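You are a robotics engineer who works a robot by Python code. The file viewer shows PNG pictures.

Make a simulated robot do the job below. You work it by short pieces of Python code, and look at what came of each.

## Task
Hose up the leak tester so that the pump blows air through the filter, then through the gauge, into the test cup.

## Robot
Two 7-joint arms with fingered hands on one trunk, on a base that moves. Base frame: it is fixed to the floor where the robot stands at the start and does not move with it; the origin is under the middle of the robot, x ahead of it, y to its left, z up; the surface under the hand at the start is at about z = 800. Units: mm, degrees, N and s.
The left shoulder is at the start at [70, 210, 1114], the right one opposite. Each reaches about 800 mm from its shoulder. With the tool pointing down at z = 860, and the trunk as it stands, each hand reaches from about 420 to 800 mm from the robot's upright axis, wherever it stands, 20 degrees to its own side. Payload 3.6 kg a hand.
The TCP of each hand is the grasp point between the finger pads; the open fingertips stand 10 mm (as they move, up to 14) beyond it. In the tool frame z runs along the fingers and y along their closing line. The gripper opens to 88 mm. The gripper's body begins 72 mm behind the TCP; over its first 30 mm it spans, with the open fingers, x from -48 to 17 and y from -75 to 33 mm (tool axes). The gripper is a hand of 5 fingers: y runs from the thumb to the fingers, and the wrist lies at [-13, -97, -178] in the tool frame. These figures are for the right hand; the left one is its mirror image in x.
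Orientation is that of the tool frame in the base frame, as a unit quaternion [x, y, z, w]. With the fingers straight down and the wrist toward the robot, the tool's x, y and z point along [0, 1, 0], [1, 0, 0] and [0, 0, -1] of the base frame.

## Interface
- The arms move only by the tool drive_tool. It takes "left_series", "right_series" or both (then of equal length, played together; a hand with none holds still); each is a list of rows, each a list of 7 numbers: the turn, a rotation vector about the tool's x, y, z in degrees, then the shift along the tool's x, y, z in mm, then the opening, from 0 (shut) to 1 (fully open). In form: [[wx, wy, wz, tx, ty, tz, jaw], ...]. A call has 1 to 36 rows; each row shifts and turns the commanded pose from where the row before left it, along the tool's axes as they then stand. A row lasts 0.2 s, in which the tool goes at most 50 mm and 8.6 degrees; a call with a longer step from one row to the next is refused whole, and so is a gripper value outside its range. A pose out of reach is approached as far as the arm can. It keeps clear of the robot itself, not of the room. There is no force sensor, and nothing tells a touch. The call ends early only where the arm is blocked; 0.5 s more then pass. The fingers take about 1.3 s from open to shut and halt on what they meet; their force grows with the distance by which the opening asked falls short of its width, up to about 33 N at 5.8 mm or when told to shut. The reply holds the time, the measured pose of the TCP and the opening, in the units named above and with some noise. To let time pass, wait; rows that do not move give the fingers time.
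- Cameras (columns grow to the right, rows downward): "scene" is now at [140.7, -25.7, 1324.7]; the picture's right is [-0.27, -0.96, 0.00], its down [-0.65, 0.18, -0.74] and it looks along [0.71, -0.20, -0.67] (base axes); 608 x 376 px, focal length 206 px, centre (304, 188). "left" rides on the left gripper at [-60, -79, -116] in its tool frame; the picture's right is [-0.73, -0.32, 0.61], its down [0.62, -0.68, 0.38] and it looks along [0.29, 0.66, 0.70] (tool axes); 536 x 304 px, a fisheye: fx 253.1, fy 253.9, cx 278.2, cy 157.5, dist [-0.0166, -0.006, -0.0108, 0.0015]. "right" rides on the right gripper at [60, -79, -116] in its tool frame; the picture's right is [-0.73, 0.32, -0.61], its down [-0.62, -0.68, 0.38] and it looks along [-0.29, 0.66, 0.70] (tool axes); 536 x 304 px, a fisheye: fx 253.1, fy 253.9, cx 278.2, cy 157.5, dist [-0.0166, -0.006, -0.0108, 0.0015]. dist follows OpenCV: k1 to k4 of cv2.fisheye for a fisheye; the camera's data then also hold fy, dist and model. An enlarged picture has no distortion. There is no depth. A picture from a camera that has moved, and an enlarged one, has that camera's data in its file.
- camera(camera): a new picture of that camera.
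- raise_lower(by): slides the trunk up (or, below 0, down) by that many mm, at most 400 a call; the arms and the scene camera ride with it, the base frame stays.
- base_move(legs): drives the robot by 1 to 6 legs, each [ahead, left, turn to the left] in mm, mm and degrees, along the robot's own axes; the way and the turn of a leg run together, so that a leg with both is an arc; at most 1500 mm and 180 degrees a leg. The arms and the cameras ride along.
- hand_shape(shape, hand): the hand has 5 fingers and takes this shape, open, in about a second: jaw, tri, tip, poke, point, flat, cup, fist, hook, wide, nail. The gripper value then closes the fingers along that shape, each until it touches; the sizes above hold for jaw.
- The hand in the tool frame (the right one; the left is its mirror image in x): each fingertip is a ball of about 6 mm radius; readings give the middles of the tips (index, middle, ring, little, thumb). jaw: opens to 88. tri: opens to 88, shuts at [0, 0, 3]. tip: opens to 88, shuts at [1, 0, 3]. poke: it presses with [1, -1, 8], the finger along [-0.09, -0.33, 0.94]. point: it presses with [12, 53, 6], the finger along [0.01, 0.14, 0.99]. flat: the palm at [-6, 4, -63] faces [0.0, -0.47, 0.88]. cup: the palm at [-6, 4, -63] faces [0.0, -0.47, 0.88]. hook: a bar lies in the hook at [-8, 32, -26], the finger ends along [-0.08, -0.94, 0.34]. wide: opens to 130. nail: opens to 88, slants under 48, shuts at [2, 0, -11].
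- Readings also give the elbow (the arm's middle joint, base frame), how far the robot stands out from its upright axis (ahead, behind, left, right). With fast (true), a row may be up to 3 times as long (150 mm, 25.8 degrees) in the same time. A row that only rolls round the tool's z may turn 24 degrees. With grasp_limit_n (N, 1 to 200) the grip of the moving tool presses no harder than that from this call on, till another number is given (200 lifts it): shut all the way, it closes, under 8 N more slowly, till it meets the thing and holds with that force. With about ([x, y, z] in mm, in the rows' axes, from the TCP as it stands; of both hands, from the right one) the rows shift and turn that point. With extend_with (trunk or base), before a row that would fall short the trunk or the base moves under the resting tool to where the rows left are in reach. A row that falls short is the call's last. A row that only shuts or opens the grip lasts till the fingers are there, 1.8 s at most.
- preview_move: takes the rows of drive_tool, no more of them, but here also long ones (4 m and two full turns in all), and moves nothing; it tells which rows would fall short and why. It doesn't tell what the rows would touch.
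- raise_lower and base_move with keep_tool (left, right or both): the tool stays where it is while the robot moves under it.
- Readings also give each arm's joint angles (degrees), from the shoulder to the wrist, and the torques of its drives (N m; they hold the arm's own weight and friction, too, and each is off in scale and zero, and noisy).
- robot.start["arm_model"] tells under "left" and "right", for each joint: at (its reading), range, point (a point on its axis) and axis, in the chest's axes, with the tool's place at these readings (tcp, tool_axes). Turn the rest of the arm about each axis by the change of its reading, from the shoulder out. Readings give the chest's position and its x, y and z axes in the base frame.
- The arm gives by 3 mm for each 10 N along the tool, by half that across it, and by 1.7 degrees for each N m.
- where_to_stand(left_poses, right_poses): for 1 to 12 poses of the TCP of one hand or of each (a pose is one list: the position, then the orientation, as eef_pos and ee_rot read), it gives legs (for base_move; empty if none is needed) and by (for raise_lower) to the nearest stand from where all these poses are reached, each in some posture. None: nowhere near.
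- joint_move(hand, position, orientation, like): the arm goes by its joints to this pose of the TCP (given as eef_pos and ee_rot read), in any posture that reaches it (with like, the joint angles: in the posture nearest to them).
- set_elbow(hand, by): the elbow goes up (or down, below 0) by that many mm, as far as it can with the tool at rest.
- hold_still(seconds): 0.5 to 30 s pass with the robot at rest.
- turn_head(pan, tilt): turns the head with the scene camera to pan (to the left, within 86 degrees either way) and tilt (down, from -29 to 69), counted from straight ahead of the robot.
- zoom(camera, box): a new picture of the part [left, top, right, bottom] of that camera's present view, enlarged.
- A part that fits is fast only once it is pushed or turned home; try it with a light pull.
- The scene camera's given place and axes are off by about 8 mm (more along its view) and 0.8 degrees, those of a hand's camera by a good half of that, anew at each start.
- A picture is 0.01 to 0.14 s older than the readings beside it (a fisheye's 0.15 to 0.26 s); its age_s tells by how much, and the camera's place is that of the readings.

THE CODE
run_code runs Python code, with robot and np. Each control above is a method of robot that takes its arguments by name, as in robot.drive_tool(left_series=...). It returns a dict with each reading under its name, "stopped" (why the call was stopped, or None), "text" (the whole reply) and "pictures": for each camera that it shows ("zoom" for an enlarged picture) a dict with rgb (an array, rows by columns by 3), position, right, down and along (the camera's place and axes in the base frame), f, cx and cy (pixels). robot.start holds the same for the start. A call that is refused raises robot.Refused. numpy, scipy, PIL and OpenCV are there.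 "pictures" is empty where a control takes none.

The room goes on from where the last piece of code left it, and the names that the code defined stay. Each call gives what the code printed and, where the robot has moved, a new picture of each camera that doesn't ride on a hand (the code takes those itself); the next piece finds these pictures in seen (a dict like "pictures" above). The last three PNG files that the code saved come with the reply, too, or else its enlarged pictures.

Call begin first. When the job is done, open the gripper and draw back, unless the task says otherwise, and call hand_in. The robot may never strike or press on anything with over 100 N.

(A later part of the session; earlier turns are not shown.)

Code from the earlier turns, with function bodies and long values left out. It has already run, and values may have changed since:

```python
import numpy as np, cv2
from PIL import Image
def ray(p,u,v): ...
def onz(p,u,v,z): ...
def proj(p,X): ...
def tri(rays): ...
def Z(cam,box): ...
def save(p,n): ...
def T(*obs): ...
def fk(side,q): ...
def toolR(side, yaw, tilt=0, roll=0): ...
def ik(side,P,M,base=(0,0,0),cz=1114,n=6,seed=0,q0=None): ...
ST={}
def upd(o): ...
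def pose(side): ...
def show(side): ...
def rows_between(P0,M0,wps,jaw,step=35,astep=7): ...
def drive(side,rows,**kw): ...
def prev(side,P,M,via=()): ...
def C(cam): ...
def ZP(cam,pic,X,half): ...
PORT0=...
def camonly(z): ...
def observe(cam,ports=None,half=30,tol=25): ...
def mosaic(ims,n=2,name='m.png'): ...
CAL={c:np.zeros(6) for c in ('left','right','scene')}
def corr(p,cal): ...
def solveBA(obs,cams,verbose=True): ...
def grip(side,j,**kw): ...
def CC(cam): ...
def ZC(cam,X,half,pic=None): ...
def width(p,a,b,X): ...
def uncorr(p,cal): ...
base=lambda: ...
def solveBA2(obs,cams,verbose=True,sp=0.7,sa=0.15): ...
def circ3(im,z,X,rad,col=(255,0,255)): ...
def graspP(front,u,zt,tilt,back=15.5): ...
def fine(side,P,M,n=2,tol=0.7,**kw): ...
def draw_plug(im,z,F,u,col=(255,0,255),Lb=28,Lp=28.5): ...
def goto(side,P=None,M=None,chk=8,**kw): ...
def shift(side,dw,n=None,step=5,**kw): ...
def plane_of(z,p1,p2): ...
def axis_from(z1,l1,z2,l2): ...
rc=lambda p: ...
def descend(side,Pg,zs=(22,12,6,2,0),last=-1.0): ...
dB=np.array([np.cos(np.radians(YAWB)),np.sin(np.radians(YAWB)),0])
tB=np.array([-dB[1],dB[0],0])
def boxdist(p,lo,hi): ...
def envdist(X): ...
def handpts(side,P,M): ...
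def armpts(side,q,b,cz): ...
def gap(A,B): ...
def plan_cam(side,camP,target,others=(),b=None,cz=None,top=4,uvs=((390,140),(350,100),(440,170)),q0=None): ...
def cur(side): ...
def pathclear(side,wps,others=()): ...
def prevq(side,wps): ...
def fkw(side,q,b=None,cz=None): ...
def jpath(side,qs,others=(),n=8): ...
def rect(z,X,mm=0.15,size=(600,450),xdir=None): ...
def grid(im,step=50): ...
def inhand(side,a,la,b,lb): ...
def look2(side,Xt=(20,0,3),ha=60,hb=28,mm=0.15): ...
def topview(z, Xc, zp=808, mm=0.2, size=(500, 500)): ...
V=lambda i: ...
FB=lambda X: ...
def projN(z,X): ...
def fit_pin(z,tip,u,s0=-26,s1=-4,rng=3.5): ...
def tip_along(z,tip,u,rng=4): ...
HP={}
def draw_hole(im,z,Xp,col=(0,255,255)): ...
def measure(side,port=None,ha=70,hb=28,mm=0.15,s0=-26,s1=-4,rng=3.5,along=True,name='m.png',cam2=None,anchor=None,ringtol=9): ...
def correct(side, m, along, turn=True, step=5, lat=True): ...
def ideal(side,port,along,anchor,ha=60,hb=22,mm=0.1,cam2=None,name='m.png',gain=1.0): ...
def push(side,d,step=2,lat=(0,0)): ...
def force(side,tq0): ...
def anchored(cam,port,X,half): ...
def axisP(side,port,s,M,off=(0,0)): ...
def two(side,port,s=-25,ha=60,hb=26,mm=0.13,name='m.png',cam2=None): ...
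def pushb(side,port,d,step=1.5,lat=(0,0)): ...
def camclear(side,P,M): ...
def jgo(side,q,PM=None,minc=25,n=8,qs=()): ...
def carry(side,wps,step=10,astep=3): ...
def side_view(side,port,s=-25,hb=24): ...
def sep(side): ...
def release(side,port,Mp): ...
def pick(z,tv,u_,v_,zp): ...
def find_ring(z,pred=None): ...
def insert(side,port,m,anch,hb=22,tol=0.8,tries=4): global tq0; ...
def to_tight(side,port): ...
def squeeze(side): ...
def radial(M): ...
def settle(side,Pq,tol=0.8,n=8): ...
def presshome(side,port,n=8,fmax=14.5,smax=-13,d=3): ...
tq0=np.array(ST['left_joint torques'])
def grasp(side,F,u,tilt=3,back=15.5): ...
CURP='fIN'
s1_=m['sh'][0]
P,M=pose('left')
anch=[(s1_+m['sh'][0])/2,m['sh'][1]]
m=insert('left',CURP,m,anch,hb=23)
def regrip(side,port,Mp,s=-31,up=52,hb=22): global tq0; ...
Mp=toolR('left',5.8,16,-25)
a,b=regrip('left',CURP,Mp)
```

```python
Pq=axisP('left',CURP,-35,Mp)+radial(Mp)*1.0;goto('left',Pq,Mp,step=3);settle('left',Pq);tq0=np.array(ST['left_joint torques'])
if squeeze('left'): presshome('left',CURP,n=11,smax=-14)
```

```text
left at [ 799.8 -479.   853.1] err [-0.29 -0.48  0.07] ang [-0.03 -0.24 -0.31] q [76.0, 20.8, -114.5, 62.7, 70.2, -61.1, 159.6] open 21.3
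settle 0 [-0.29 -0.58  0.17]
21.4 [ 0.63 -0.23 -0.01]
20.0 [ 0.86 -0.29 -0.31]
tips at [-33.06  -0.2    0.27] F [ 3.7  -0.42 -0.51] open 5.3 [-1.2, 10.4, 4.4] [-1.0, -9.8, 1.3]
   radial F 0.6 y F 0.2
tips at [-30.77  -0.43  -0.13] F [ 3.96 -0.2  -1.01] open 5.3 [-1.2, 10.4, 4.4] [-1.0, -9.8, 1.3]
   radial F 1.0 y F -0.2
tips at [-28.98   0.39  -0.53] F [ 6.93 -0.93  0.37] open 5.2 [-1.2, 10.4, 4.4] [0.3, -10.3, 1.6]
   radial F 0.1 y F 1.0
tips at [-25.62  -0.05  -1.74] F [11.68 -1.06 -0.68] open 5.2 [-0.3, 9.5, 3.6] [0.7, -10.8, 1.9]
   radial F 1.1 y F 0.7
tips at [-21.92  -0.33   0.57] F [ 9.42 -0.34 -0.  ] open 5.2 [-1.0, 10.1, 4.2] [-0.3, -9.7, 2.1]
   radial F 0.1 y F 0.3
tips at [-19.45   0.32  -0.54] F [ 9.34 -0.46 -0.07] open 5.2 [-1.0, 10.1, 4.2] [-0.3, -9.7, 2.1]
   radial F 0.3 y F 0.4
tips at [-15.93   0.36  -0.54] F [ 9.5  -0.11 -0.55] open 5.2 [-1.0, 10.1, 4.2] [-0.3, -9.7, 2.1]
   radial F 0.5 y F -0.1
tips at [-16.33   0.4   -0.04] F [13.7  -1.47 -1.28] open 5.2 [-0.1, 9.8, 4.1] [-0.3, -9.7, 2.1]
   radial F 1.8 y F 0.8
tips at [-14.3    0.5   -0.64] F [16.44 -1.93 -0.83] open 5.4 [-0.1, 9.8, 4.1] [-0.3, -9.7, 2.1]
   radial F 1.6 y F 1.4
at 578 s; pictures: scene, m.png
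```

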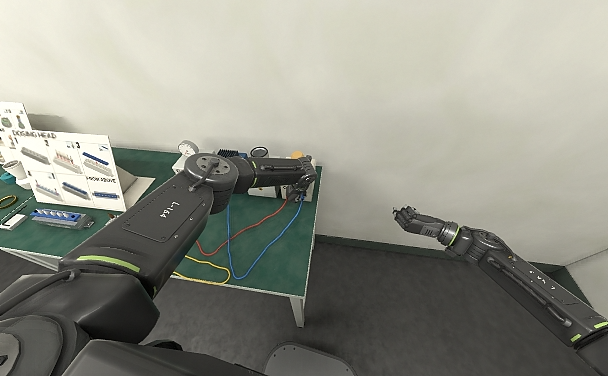

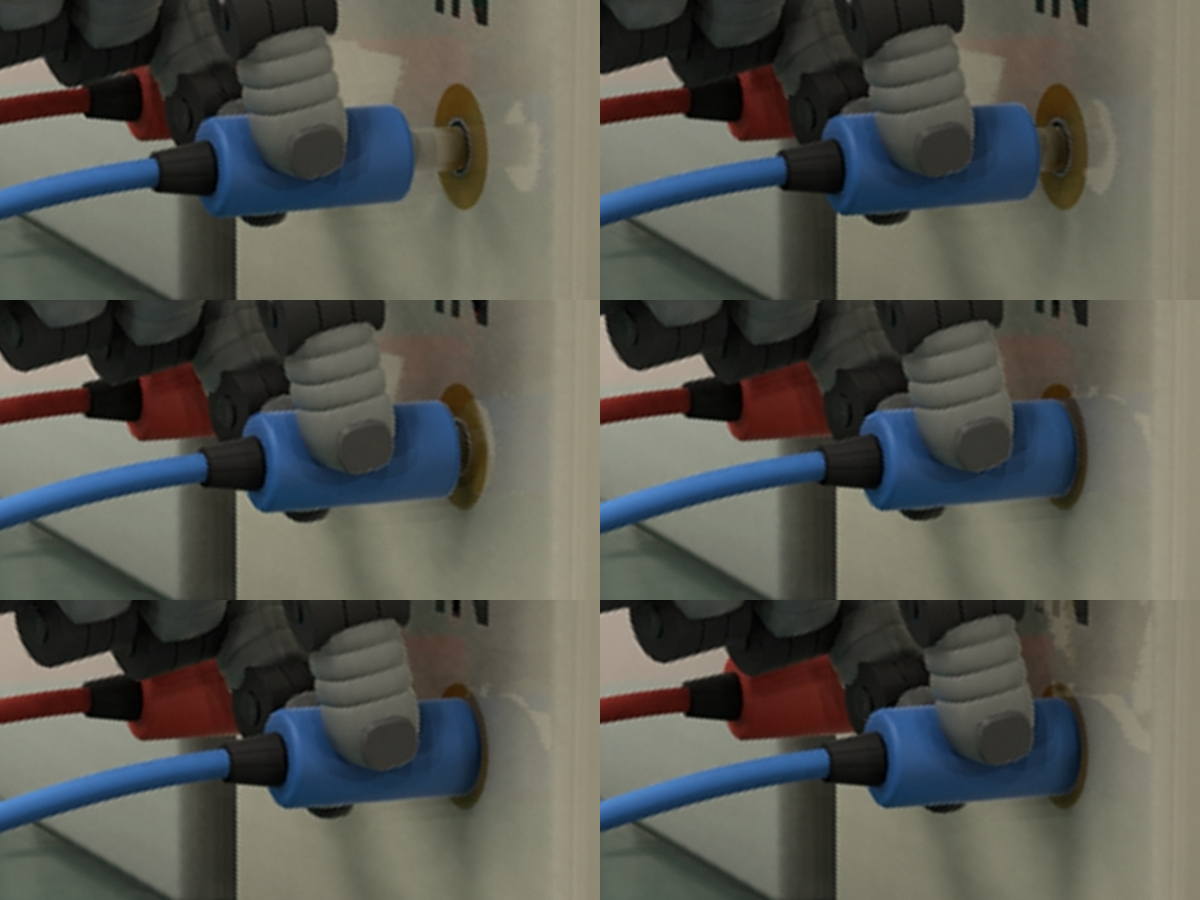

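```python
release('left',CURP,Mp)
goto('left',[700,-440,960],toolR('left',-25,10,-20),step=20,astep=5)
goto('left',[600,-330,1020],toolR('left',-75,10,0),step=25,astep=6)
upd(robot.hand_shape(shape='tri',hand='left'));grip('left',0.27,grasp_limit_n=10)
Mr=toolR('right',80,8);Pr=np.array([620,-900,1000.]);o=ik('right',Pr,Mr,base(),1285,n=1,q0=[60,70,-100,115,20,-45,85])[0];print(o)
jgo('right',o[2],(Pr,Mr))
show('left');show('right')
```

```text
tips at [-14.67   0.84   0.06] F [10.43 -1.85 -2.58] open 5.5 [-0.8, 9.7, 4.4] [-0.9, -9.8, 2.2]
left shift [-32.92  10.95  30.49] got [-32.9   9.7  31. ] at [ 790.  -466.7  884.8] turn [ 0.12 -0.1   0.04]
left at [ 698.9 -438.5  959.5] err [-1.1  1.5 -0.5] ang [ 0.26 -0.07  0.33] q [96.8, 43.5, -123.0, 106.0, 66.2, -67.2, 141.5] open 25.9
left at [ 601.9 -329.3 1018.1] err [ 1.9  0.7 -1.9] ang [ 0.05 -0.19 -0.47] q [103.7, 90.2, -124.3, 136.0, 39.2, -54.6, 81.7] open 25.9
(np.float64(0.0), 11, array([ 65.,  77., -88., 133.,  35., -60.,  83.]), array([ 156., -502.,  -39.]))
clear 208 407 every row is in reach
right at [ 621.  -899.8 1001.6] err [1.  0.2 1.6] ang [0.07 0.1  0.33] q [45.0, 76.2, -64.7, 133.0, 36.0, -63.4, 77.8] open 22.6
left t 596.3 pos [601.3, -329.6, 1019.8] rot [0.61, 0.788, -0.053, 0.07] open 24.2 q [103.8, 90.1, -124.3, 136.0, 39.3, -54.7, 81.7] elb [284.8, -123.5, 1271.5]
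right t 596.3 pos [621.0, -899.8, 1001.6] rot [0.762, 0.643, 0.053, -0.046] open 22.6 q [45.0, 76.2, -64.7, 133.0, 36.0, -63.4, 77.8] elb [328.8, -1140.7, 1218.0]
at 596 s; pictures: scene, m.png
```

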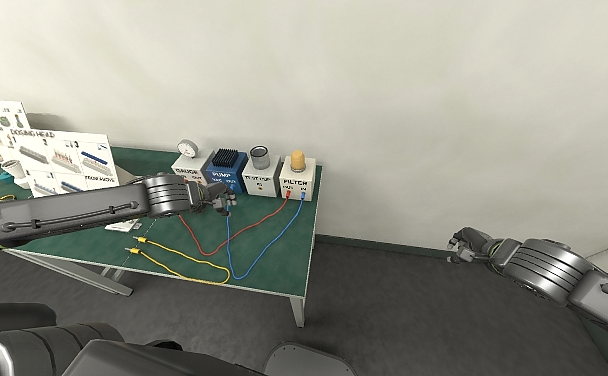

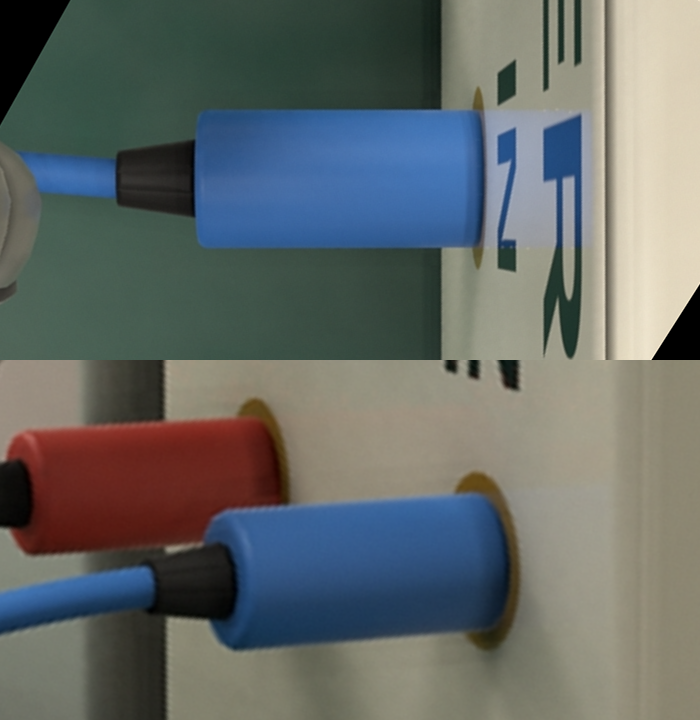

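```python
jgo('left',np.array([50.7,79.4,-115.6,123.1,32.9,45.5,-79.5]))
for b in [(169,123,0),(169,200,0),(130,170,0)]:
  for cz in (1285,1350):
    print(b,cz)
    for nm,P,M in [('y1',(520,40,810),toolR('right',88,3)),('y2',(475,33,810),toolR('right',92,3))]:
        o=ik('right',P,M,b,cz,n=1,q0=[20,50,-60,110,0,-60,80])[0];print('   ',nm,o[0],o[1],o[2],o[3])
```

```text
clear 108 314 every row is in reach
left at [ 493.4 -488.8  993.4] err [ 1.3   0.54 -0.46] ang [-0.02  0.06  0.36] q [13.4, 80.0, -75.4, 122.9, 23.8, 42.6, -71.7] open 24.2
(169, 123, 0) 1285
    y1 0.0 9 [  3.  32. -57. 116. -13. -72.  69.] [  98. -350. -272.]
    y2 0.0 12 [ -6.  35. -55. 122. -18. -69.  66.] [  57. -364. -266.]
(169, 123, 0) 1350
    y1 0.0 20 [  3.  29. -59. 102. -18. -61.  74.] [  96. -335. -279.]
    y2 0.0 21 [ -0.  34. -63. 108. -21. -60.  77.] [  79. -361. -268.]
(169, 200, 0) 1285
    y1 0.0 17 [  2.  46. -55. 120.  -7. -64.  73.] [  94. -416. -227.]
    y2 0.0 19 [ -2.  52. -58. 125. -13. -61.  76.] [  75. -437. -207.]
(169, 200, 0) 1350
    y1 0.0 27 [  3.  42. -59. 106. -13. -54.  78.] [  95. -396. -244.]
    y2 0.0 28 [ -0.  47. -64. 110. -19. -53.  83.] [  81. -418. -226.]
(130, 170, 0) 1285
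    y1 0.0 15 [  9.  39. -56. 114.  -4. -66.  69.] [ 124. -384. -247.]
    y2 0.0 18 [ -0.  43. -53. 120.  -8. -63.  67.] [  85. -400. -241.]
(130, 170, 0) 1350
    y1 0.0 25 [  8.  35. -58. 100. -10. -56.  73.] [ 120. -364. -261.]
    y2 0.0 27 [  2.  39. -59. 106. -14. -54.  73.] [  92. -385. -252.]
at 602 s; pictures: scene
```

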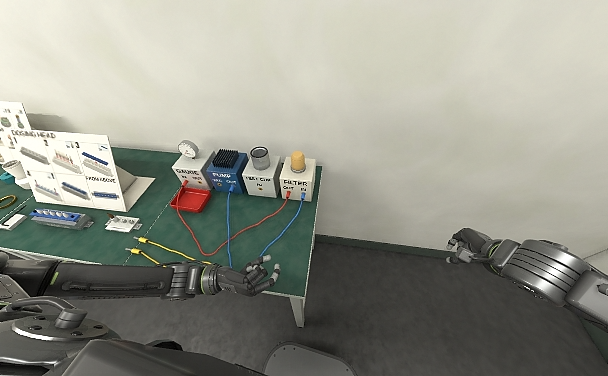

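```python
upd(robot.base_move(legs=[[-30,820,0]]));print(base());upd(robot.turn_head(pan=-25,tilt=50))
grip('right',0.27,grasp_limit_n=10);print(ST['right_shape']);upd(robot.hand_shape(shape='tri',hand='right'));grip('right',0.27)
Mg=toolR('right',90,3);Ph=np.array([515,25,870.])
wps=[([560,-20,920],toolR('right',86,5)),(Ph,Mg)];print(prevq('right',wps),pathclear('right',wps,[cur('left')]))
goto('right',Ph,Mg,via=wps[:1],step=20,astep=5);upd(robot.hold_still(seconds=.5))
X=np.array([500,50,808.]);z=ZC('right',X,85);tv=topview(z,X,mm=.22);save(tv,'a.png')
```

```text
(158.4, 166.7, np.float64(-0.11459140623778596))
tip
every row is in reach (55, 165)
right at [517.5  24.3 869.6] err [ 2.5 -0.7 -0.4] ang [ 0.16 -0.25  0.16] q [29.3, 53.2, -79.7, 129.7, 0.5, -73.4, 85.4] open 24.9
at 616 s; pictures: scene, a.png
```

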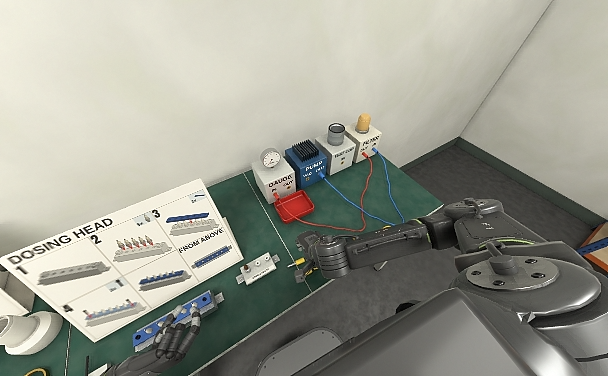

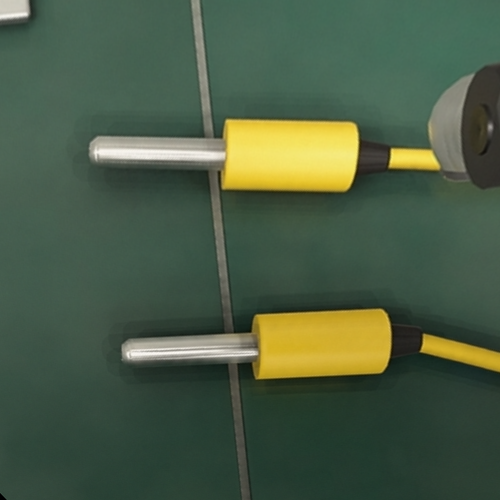

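```python
F=pick(z,tv,224,154.5,808);u=pick(z,tv,90,151,808)-F
Mg=grasp('right',F,u)
```

```text
[521.01  55.71 808.  ] [520.6   40.05 810.  ] 88.50189465979786
right at [519.9  40.1 840.5] err [-0.7   0.05  0.5 ] ang [ 0.16 -0.05  0.2 ] q [27.3, 47.7, -80.3, 123.5, -2.7, -73.3, 87.1] open 24.9
18 [-0.2   0.55 17.6 ] [8.51, 2.75, 2.91, 4.62] 24.9
9 [-1.1   0.35  8.7 ] [8.39, 2.85, 2.86, 4.59] 24.9
4 [-0.5  -0.45  4.4 ] [8.41, 2.79, 2.93, 4.42] 24.9
0 [1.   0.75 1.1 ] [7.04, 2.86, 2.52, 4.55] 25.0
touch [1.5  0.55 1.5 ] -4.8
[521.3  38.8 809.5] 8.5 [[7.9, 9.4, 3.9], [-6.3, 10.0, 1.8], [-20.6, -6.2, -50.9], [-30.9, -6.5, -55.7], [-0.1, -11.9, 1.8]]
right shift [ 0.  0. 14.] got [ 0.8  1.8 13.2] at [522.1  40.6 822.7] turn [ 0.    0.   -0.08]
[[8.4, 8.1, 2.9], [-7.3, 10.4, 3.9], [-20.6, -3.9, -55.5], [-30.8, -4.7, -58.7], [-0.1, -13.1, 1.7]] 22.35
at 628 s; pictures: scene, m.png
```

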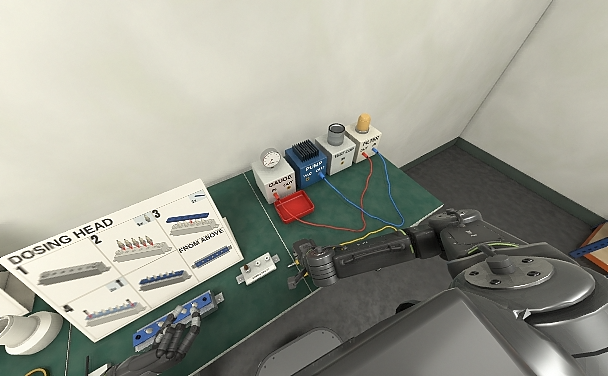

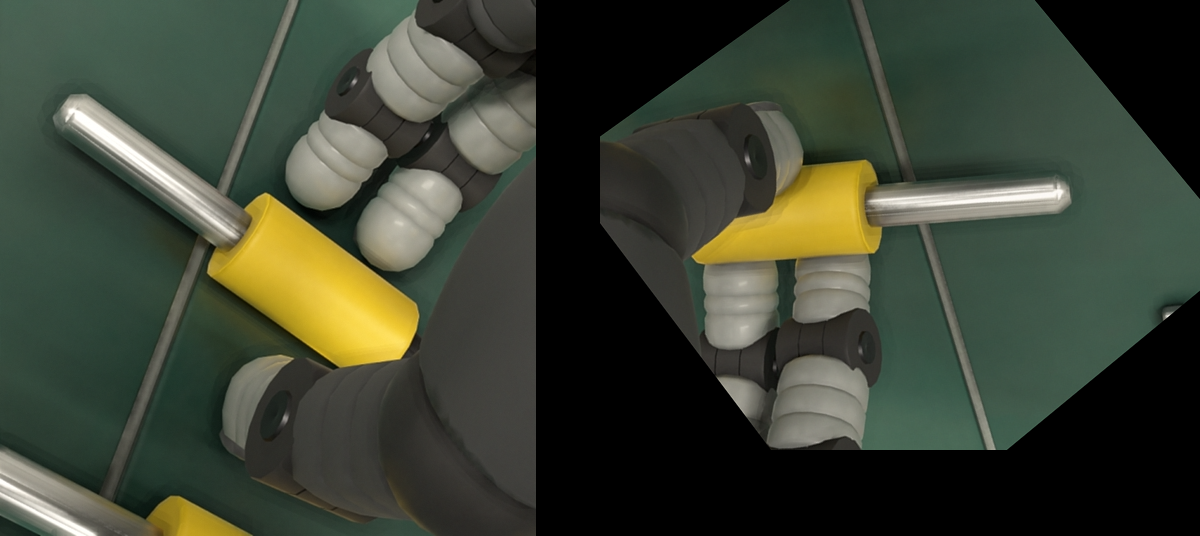

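```python
wps=[([545,35,856],toolR('right',85,3,3)),([610,0,860],toolR('right',65,4,8)),([640,-40,862],toolR('right',48,4,10))]
print(prevq('right',wps));carry('right',wps)
upd(robot.base_move(legs=[[40,-245,0]]));print(base(),pose('right')[0],sep('right'),pose('left')[0])
z=corr(Z('scene',[170,130,400,310]),CAL['scene']);save(z,'a.png')
```

```text
every row is in reach
[545.2  35.3 855.1] sep 22.4 [31.2, 46.9, -76.9, 122.2, 6.9, -76.3, 85.3]
[609.4  -0.6 861.6] sep 22.9 [35.5, 43.7, -68.7, 110.9, 19.5, -81.0, 91.4]
[641.5 -39.2 863. ] sep 21.8 [47.3, 45.5, -78.2, 103.6, 29.0, -80.8, 107.3]
(196.5, -77.8, np.float64(-0.6073732504176257)) [ 676.5 -289.5  862.4] 22.35 [504.1  69.  993.2]
at 636 s; pictures: scene, a.png
```

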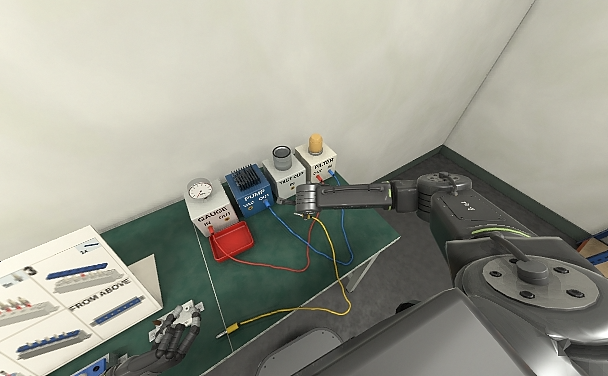

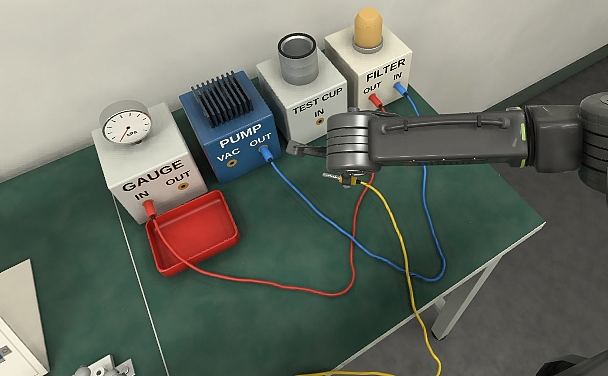

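```python
z=corr(Z('scene',[200,250,380,370]),CAL['scene']);save(z,'a.png')
Mi=toolR('right',5.8,4,7);Pp=PORT0['cIN']-dB*90+[0,0,8];print(camclear('right',PORT0['cIN']-22*dB,Mi))
wps=[([705,-300,861],toolR('right',25,4,8)),(Pp,Mi)];print(prevq('right',wps+[(Pp+dB*70,Mi)]));carry('right',wps);upd(robot.hold_still(seconds=.5))
z=corr(Z('scene',[200,250,380,370]),CAL['scene']);save(z,'b.png')
a,b=look2('right',(35,0,3),ha=70,hb=20,mm=0.2);mosaic([a['rgb'],b['rgb']])
```

```text
{'box': 42, 'dial': 160, 'fins': 28, 'cup': 23, 'filt': 171}
every row is in reach
[ 703.9 -301.9  861.7] sep 22.4 [68.7, 38.3, -104.1, 93.2, 44.4, -81.1, 135.3]
[ 729.6 -306.   859.3] sep 22.2 [74.9, 30.2, -111.6, 80.9, 58.4, -81.5, 148.6]
at 640 s; pictures: scene, a.png, b.png, m.png
```

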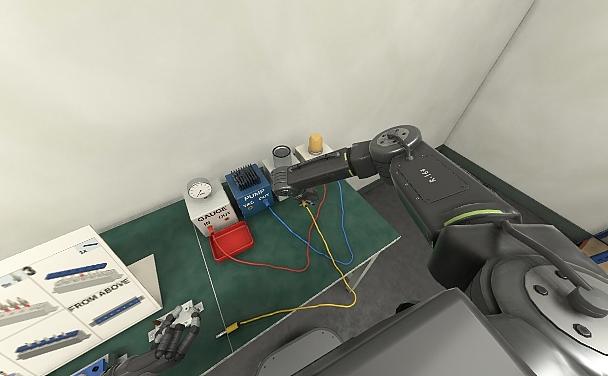

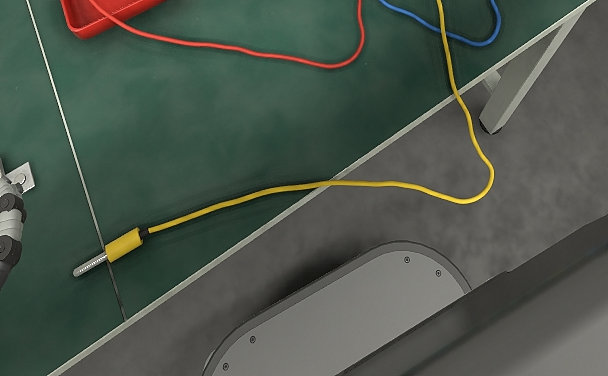

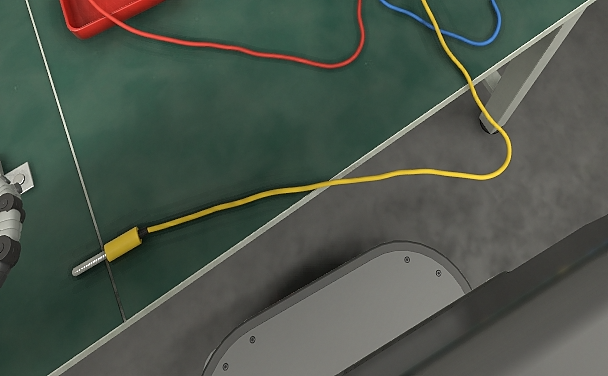

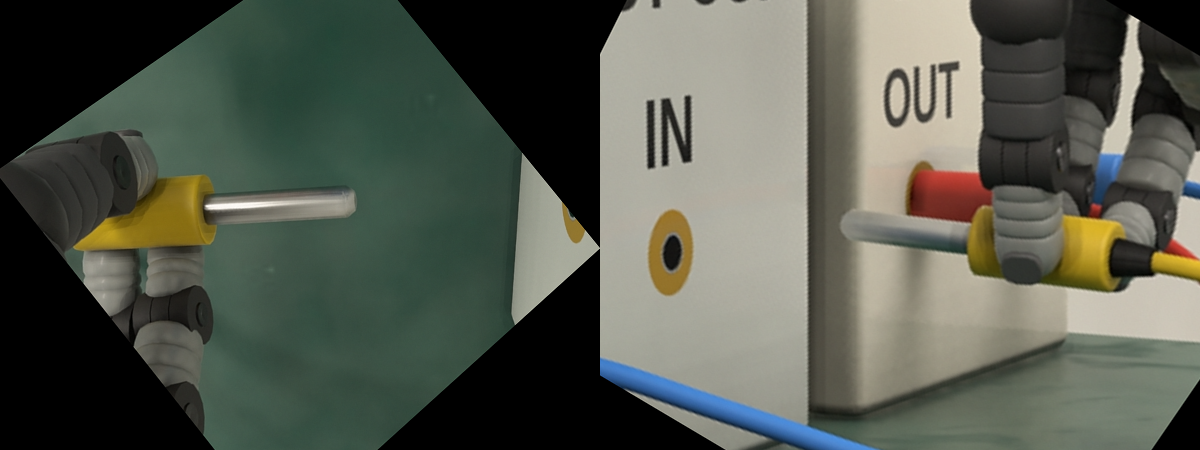

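```python
HP['right']=inhand('right',a,[(356,200.5),(208,210)],b,[(242,225),(382,241)])
upd(robot.set_elbow(hand='right',by=30));show('right')
CURP='cIN'
m=measure('right',CURP,ha=88,hb=20,mm=.2,name='a.png');s1_=m['sh'][0]
correct('right',m,-32)
m=measure('right',CURP,ha=75,hb=20,mm=.17)
P,M=pose('right');print(camclear('right',P+dB*52,M),prevq('right',[(P+dB*54,M)]))
```

```text
stereo angle 56 tip [46.3  -4.8   4.47] [46.   -4.5   4.59] [0.3 0.3] front [16.38 -3.19  3.7 ] [15.85 -2.7   3.94] [0.5 0.5] len 30.0 u tool [ 1.   -0.05  0.03] world yaw,pitch [8.61 3.18]
right t 641.4 pos [729.9, -305.7, 859.4] rot [0.996, 0.049, 0.035, -0.066] open 9.0 q [83.7, 25.9, -126.6, 81.0, 67.8, -73.2, 153.1] elb [543.4, -407.7, 1234.1]
ring seen [True, True] shifts [array([-1.08, -1.4 ,  0.22]), array([-0.14, -0.33,  1.39])]
open 9.0 stereo 56 tipH [46.05 -5.76  2.93] uH [ 1.   -0.05  0.02] yaw,pitch [8.56 3.71] scores [ 4.1 10.6]
tip-port (along,left,up) [-44.36   5.82   9.23]
right at [ 741.9 -306.5  852.5] err [-0.36  1.75 -0.67] ang [-0.05 -0.2  -0.02] q [81.2, 22.6, -124.6, 71.3, 73.1, -74.7, 146.6] open 9.0
ring seen [True, True] shifts [array([ 1.35, -0.36,  0.45]), array([ 0.07, -0.14,  1.22])]
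open 9.0 stereo 57 tipH [44.8  -4.96  2.86] uH [ 1.   -0.07  0.01] yaw,pitch [6.94 0.63] scores [4.6 6.7]
tip-port (along,left,up) [-31.21   2.23  -0.03]
{'box': 40, 'dial': 164, 'fins': 29, 'cup': 17, 'filt': 168} every row is in reach
at 644 s; pictures: scene, a.png, m.png
```

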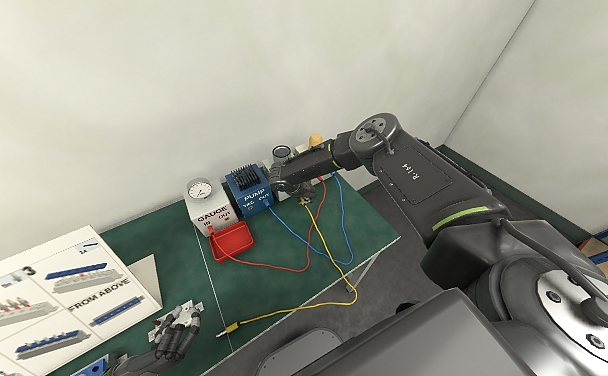

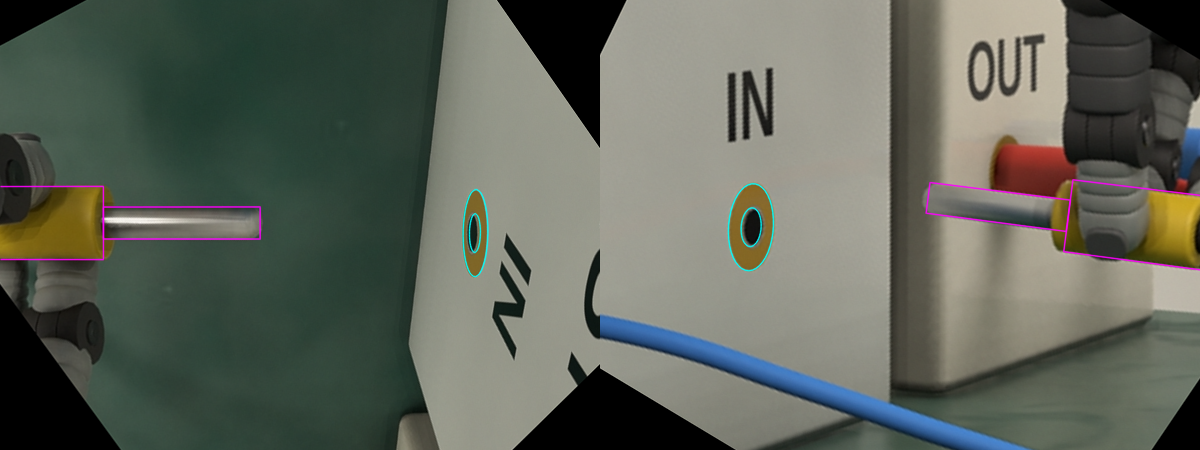

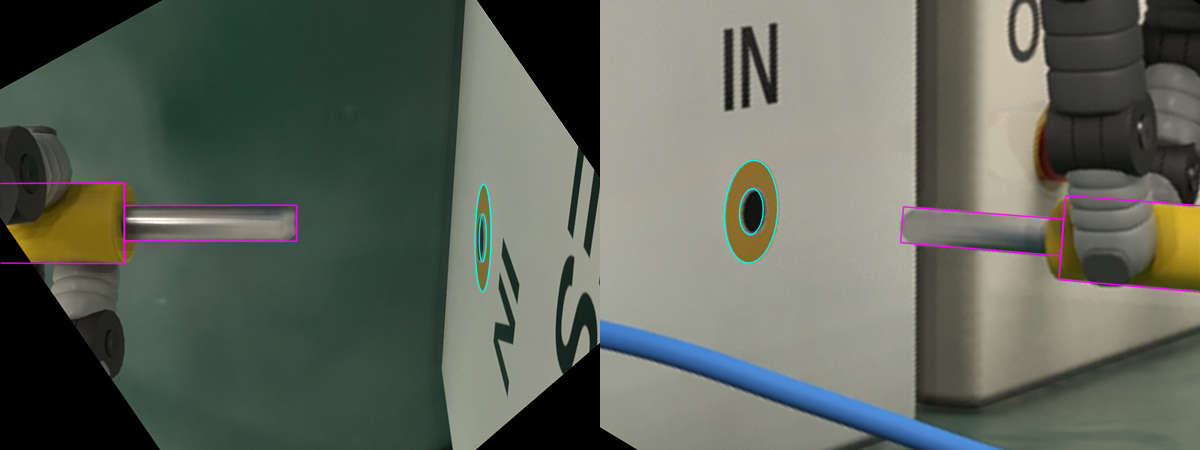

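```python
s2_=m['sh'][0];correct('right',m,-22)
m=measure('right',CURP,ha=70,hb=20,mm=.17,anchor=m['sh'],name='b.png');anch=[(s1_+s2_+m['sh'][0])/3,m['sh'][1]];print(anch)
correct('right',m,-6.5);HPs=HP['right']
m=measure('right',CURP,ha=60,hb=20,anchor=anch,along=False,rng=2.5,name='a.png')
qs=ideal('right',CURP,m['e'][0],m['sh'],hb=18)
```

```text
right at [ 750.4 -309.6  853.3] err [-0.47 -3.   -0.02] ang [-0.18  0.37 -0.06] q [80.5, 21.2, -123.7, 67.1, 74.9, -75.6, 144.0] open 9.0
ring seen [True, True] shifts [array([-0.42, -1.34,  0.54]), array([-0.13, -0.31,  1.36])]
open 9.0 stereo 57 tipH [46.11 -6.8   3.08] uH [ 1.   -0.07  0.02] yaw,pitch [ 5.42 -0.58] scores [5.  5.8]
tip-port (along,left,up) [-23.08  -1.86  -0.04]
[array([-0.05, -1.03,  0.4 ]), array([-0.13, -0.31,  1.36])]
right at [ 766.1 -306.4  853.3] err [-0.74 -0.12  0.33] ang [ 0.18  0.12 -0.41] q [79.3, 18.9, -122.5, 61.3, 75.3, -75.0, 140.9] open 9.0
ring seen [False, True] shifts [array([-0.05, -1.03,  0.4 ]), array([ 0.01, -0.2 ,  1.29])]
open 9.0 stereo 56 tipH [46.07 -4.15  3.3 ] uH [ 1.   -0.03  0.01] yaw,pitch [ 3.36 -0.15] scores [4.5 4.1]
tip-port (along,left,up) [-6.49 -2.96 -0.53]
at 647 s; pictures: scene, b.png, a.png, m.png
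```

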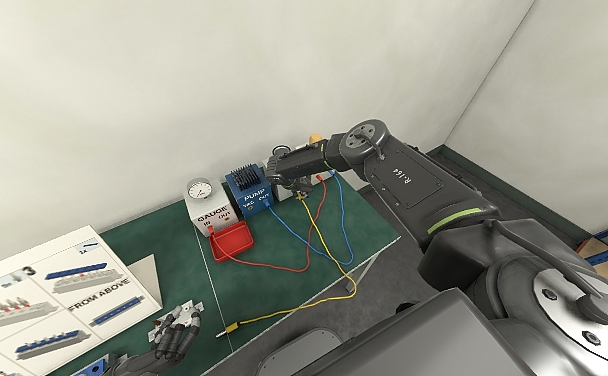

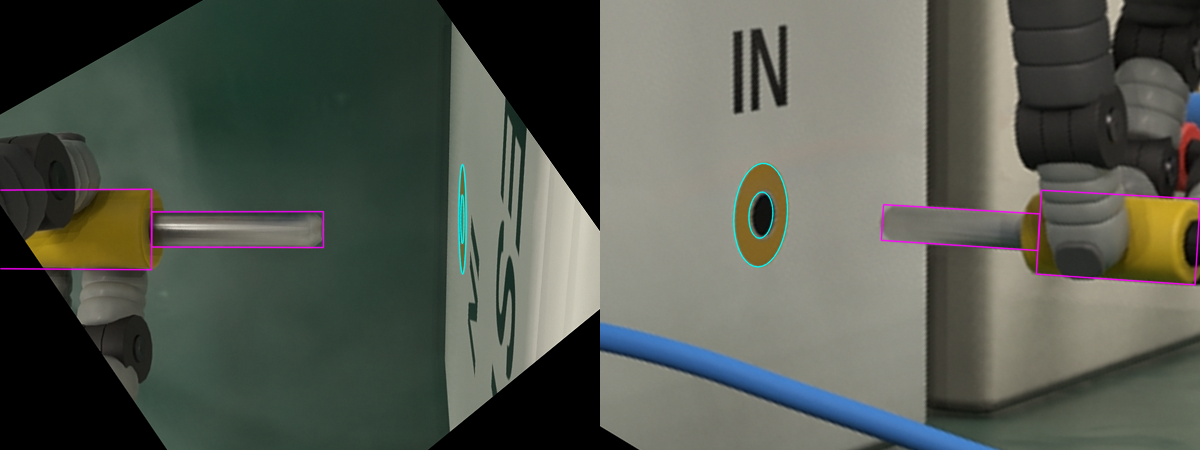

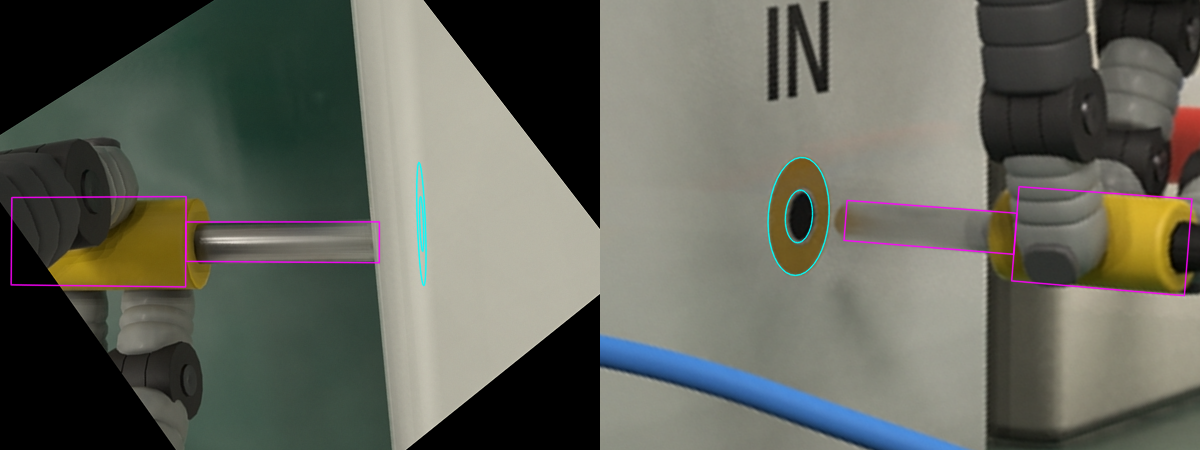

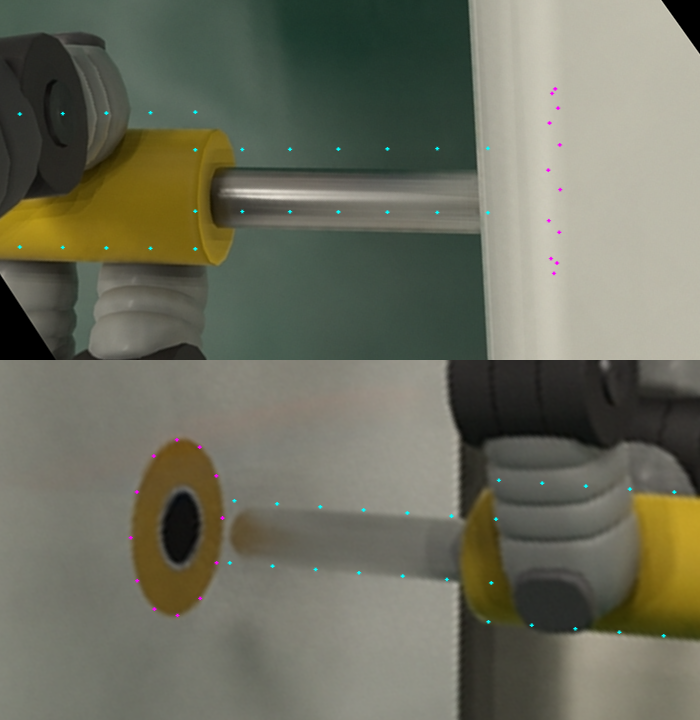

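```python
HP['right']=(HP['right'][0]+HP['right'][1]*0.8,HP['right'][1])
def insert2(side,port,m,anch,hb=22,tol=0.9,tries=5):
    global tq0
    for i in range(tries):
        shift(side,-(m['e'][1]*tB+[0,0,m['e'][2]])*0.9+dB*(-5.5-m['e'][0])*0.5,step=2)
        m=measure(side,port,ha=60,hb=hb,anchor=anch,along=False,rng=3,s1=-7,name='a.png')
        if np.hypot(*m['e'][1:])<tol: break
        if np.hypot(*m['e'][1:])>5: print('large error');return m
    else:
        print('not within tolerance');return m
    tq0=np.array(ST[side+'_joint torques'])
    al=push(side,5-m['e'][0],step=2);print(force(side,tq0))
    ideal(side,port,al,m['sh'],hb=hb-2);return m
m=insert2('right',CURP,m,anch,hb=20)
```

```text
right shift [0.22 2.7  0.47] got [1.7 1.8 0.4] at [ 768.4 -304.8  853.6] turn [-0.11 -0.   -0.  ]
ring seen [False, True] shifts [array([-0.05, -1.03,  0.4 ]), array([ 0.01, -0.2 ,  1.3 ])]
open 9.0 stereo 56 tipH [46.96 -5.61  3.19] uH [ 1.   -0.02  0.01] yaw,pitch [ 3.  -0.2] scores [4.7 4. ]
tip-port (along,left,up) [-3.61  0.23  0.06]
right shift [8.56 0.87 0.  ] got [6.3 2.  0.5] at [ 774.7 -302.6  854. ] turn [-0.    0.13 -0.22]
tip by hand [3.12 2.59 0.46] open 9.0 tq [21.12, 0.16, 3.08, -1.32, -0.27, -0.15, 0.07]
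[0.66 0.44 0.25]
at 650 s; pictures: scene, a.png, m.png
```

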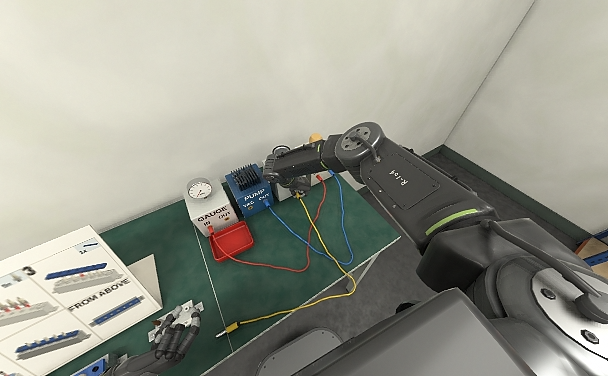

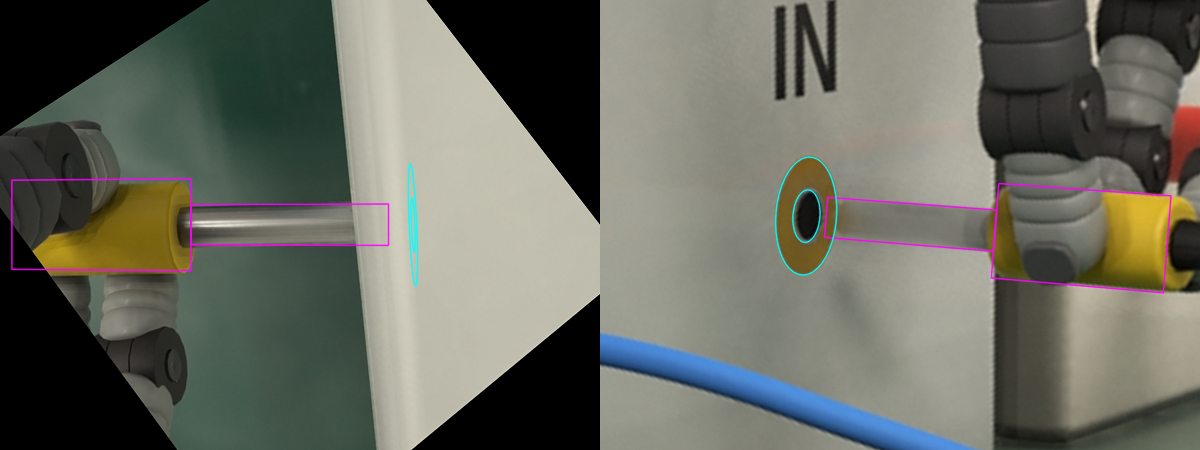

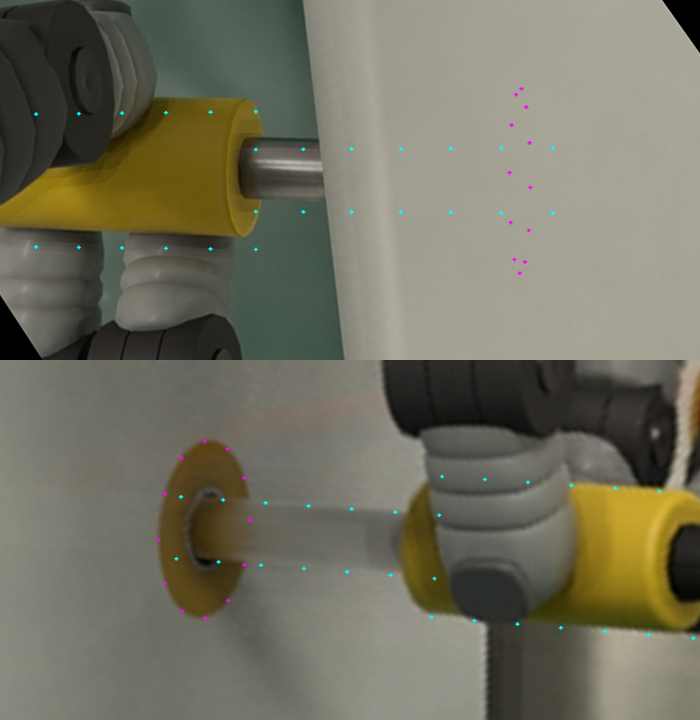

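```python
al=push('right',7,lat=(-1.3,-0.3));print(force('right',tq0))
def to_tight(side,port,ds=(5,4,3,3,3),fm=4.8):
    for d in ds:
        al=push(side,d);F=force(side,tq0);print(F)
        if F[0]>fm: break
    return al
al=to_tight('right',CURP);Image.fromarray(side_view('right',CURP,hb=19)).save('a.png')
Mp=toolR('right',5.8,18,12)
for ti,ro in ((18,12),(20,20),(22,28)):
    M_=toolR('right',5.8,ti,ro);P_=axisP('right',CURP,-13,M_);print(ti,ro,camclear('right',P_,M_),ik('right',P_,M_,base(),1285,n=1,q0=ST['right_joint angles'])[0][1:3])
```

```text
right shift [ 7.1  -0.59 -0.3 ] got [ 8.   0.9 -1.2] at [ 782.8 -301.7  853. ] turn [0. 0. 0.]
tip by hand [11.18  2.78 -0.94] open 8.5 tq [20.84, 0.56, 2.94, -1.34, -0.23, -0.23, 0.01]
[ 0.22  0.14 -0.05]
right shift [4.97 0.51 0.  ] got [ 3.8 -1.5  0.4] at [ 786.6 -303.1  853.2] turn [-0.    0.12 -0.11]
tip by hand [15.23  0.98 -0.74] open 8.6 tq [22.48, -0.55, 3.41, -2.43, -0.55, 0.31, 0.09]
[3.49 0.69 0.44]
right shift [3.98 0.4  0.  ] got [ 4.3  0.4 -0.2] at [ 791.3 -302.5  852.9] turn [-0.12  0.11  0.12]
tip by hand [19.34  1.05 -1.04] open 8.5 tq [22.95, 0.2, 3.13, -1.91, -0.63, 0.32, 0.2]
[3.84 0.2  0.29]
right shift [2.98 0.3  0.  ] got [ 0.1 -0.6 -0.6] at [ 791.2 -303.1  852.3] turn [ 0.    0.01 -0.11]
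tip by hand [19.58  0.43 -1.74] open 8.5 tq [24.33, -0.6, 3.78, -2.55, -0.82, 0.79, 0.25]
[6.36 1.03 1.04]
18 12 {'box': 61, 'dial': 180, 'fins': 50, 'cup': 22, 'filt': 163} (12, array([  71.,   26., -107.,   67.,   51.,  -69.,  151.]))
20 20 {'box': 71, 'dial': 206, 'fins': 71, 'cup': 15, 'filt': 145} (15, array([ 65.,  31., -96.,  70.,  49., -66., 147.]))
22 28 {'box': 77, 'dial': 233, 'fins': 93, 'cup': 16, 'filt': 126} (24, array([ 67.,  35., -99.,  71.,  56., -57., 148.]))
at 656 s; pictures: scene, a.png
```

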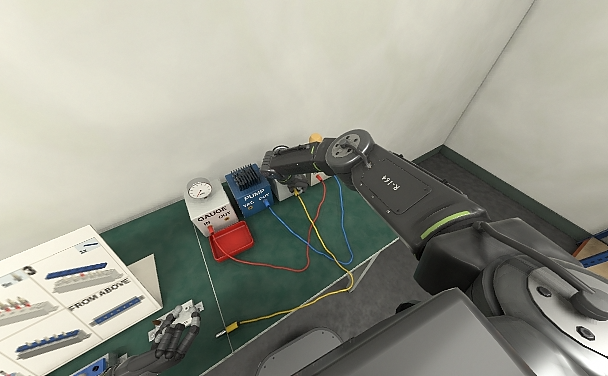

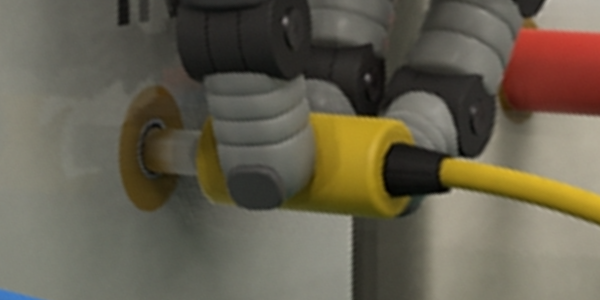

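```python
Mp=toolR('right',5.8,18,14)
a,b=regrip('right',CURP,Mp,s=-30,up=42,hb=20)
```

```text
right shift [-1.99 -0.2  -0.  ] got [-0.6  0.5 -0.2] at [ 790.8 -302.6  852. ] turn [0. 0. 0.]
right shift [-10.08  -4.97  31.75] got [-9.6 -4.4 32.6] at [ 783.2 -305.6  885.9] turn [0. 0. 0.]
{'box': 63, 'dial': 186, 'fins': 54, 'cup': 18, 'filt': 158} every row is in reach
right at [ 766.1 -315.6  891.1] err [ 0.85 -1.81 -0.9 ] ang [ 0.11  0.23 -0.02] q [86.1, 33.4, -123.8, 86.6, 59.0, -65.7, 161.3] open 25.7
right at [ 780.3 -308.3  871.2] err [-1.15 -1.24 -0.5 ] ang [-0.22 -0.   -0.1 ] q [80.4, 30.5, -119.1, 79.1, 57.1, -65.6, 158.4] open 23.1
right at [ 787.  -301.6  853.3] err [-0.14  0.25  0.06] ang [ 0.21 -0.11  0.07] q [77.6, 27.9, -118.4, 73.9, 56.9, -63.6, 157.5] open 23.1
settle 0 [-0.24  0.25 -0.04]
at 667 s; pictures: scene, m.png
```

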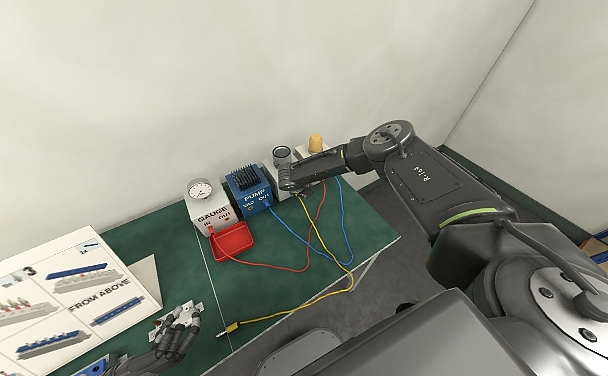

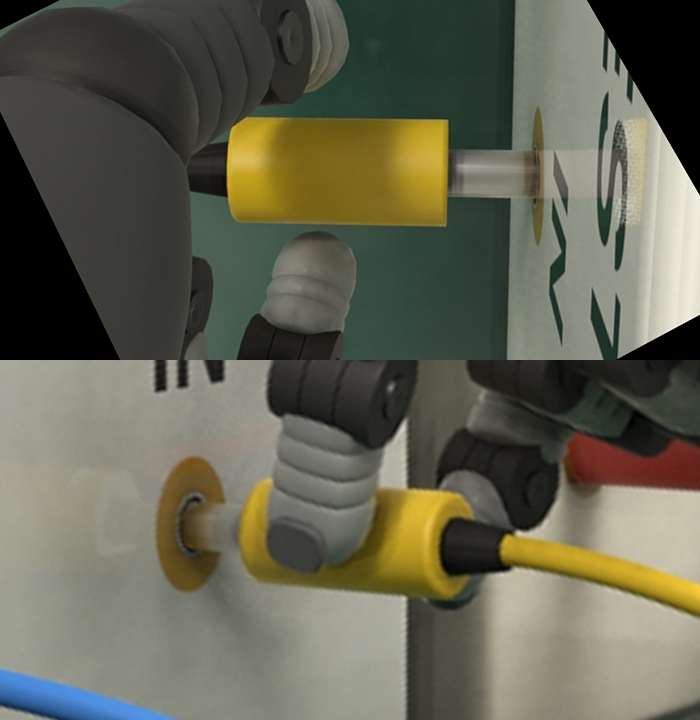

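```python
if squeeze('right'): presshome('right',CURP,n=10,smax=-13.5)
```

```text
20.9 [1.05 0.55 0.67]
19.299999999999997 [1.46 0.53 0.49]
tips at [-27.36  -0.23  -0.22] F [6.94 0.56 0.47] open 8.4 [0.9, 11.5, 3.4] [-0.7, -8.7, 2.2]
   radial F -0.3 y F -0.7
tips at [-25.83   0.01  -1.12] F [10.18  0.21  0.23] open 8.4 [0.4, 10.7, 3.1] [-0.7, -8.7, 2.2]
   radial F -0.2 y F -0.3
tips at [-24.63   0.89  -1.02] F [10.86  0.24 -2.32] open 8.4 [0.4, 10.7, 3.1] [-0.7, -8.7, 2.2]
   radial F 2.3 y F 0.3
tips at [-20.75   0.6   -0.72] F [10.13 -0.14 -1.1 ] open 8.5 [0.4, 10.7, 3.1] [0.3, -8.8, 2.0]
   radial F 1.0 y F 0.4
tips at [-16.34   0.45  -0.72] F [ 9.92  0.86 -0.65] open 8.5 [0.4, 10.7, 3.1] [0.3, -8.8, 2.0]
   radial F 0.8 y F -0.7
tips at [-15.81  -0.2   -0.12] F [11.42  0.21 -0.61] open 8.5 [0.4, 10.7, 3.1] [0.3, -8.8, 2.0]
   radial F 0.6 y F -0.1
tips at [-14.2    0.74  -0.02] F [14.88  0.14  0.29] open 8.5 [0.4, 10.7, 3.1] [-1.2, -8.5, 1.3]
   radial F -0.2 y F -0.2
at 678 s; pictures: scene, m.png
```

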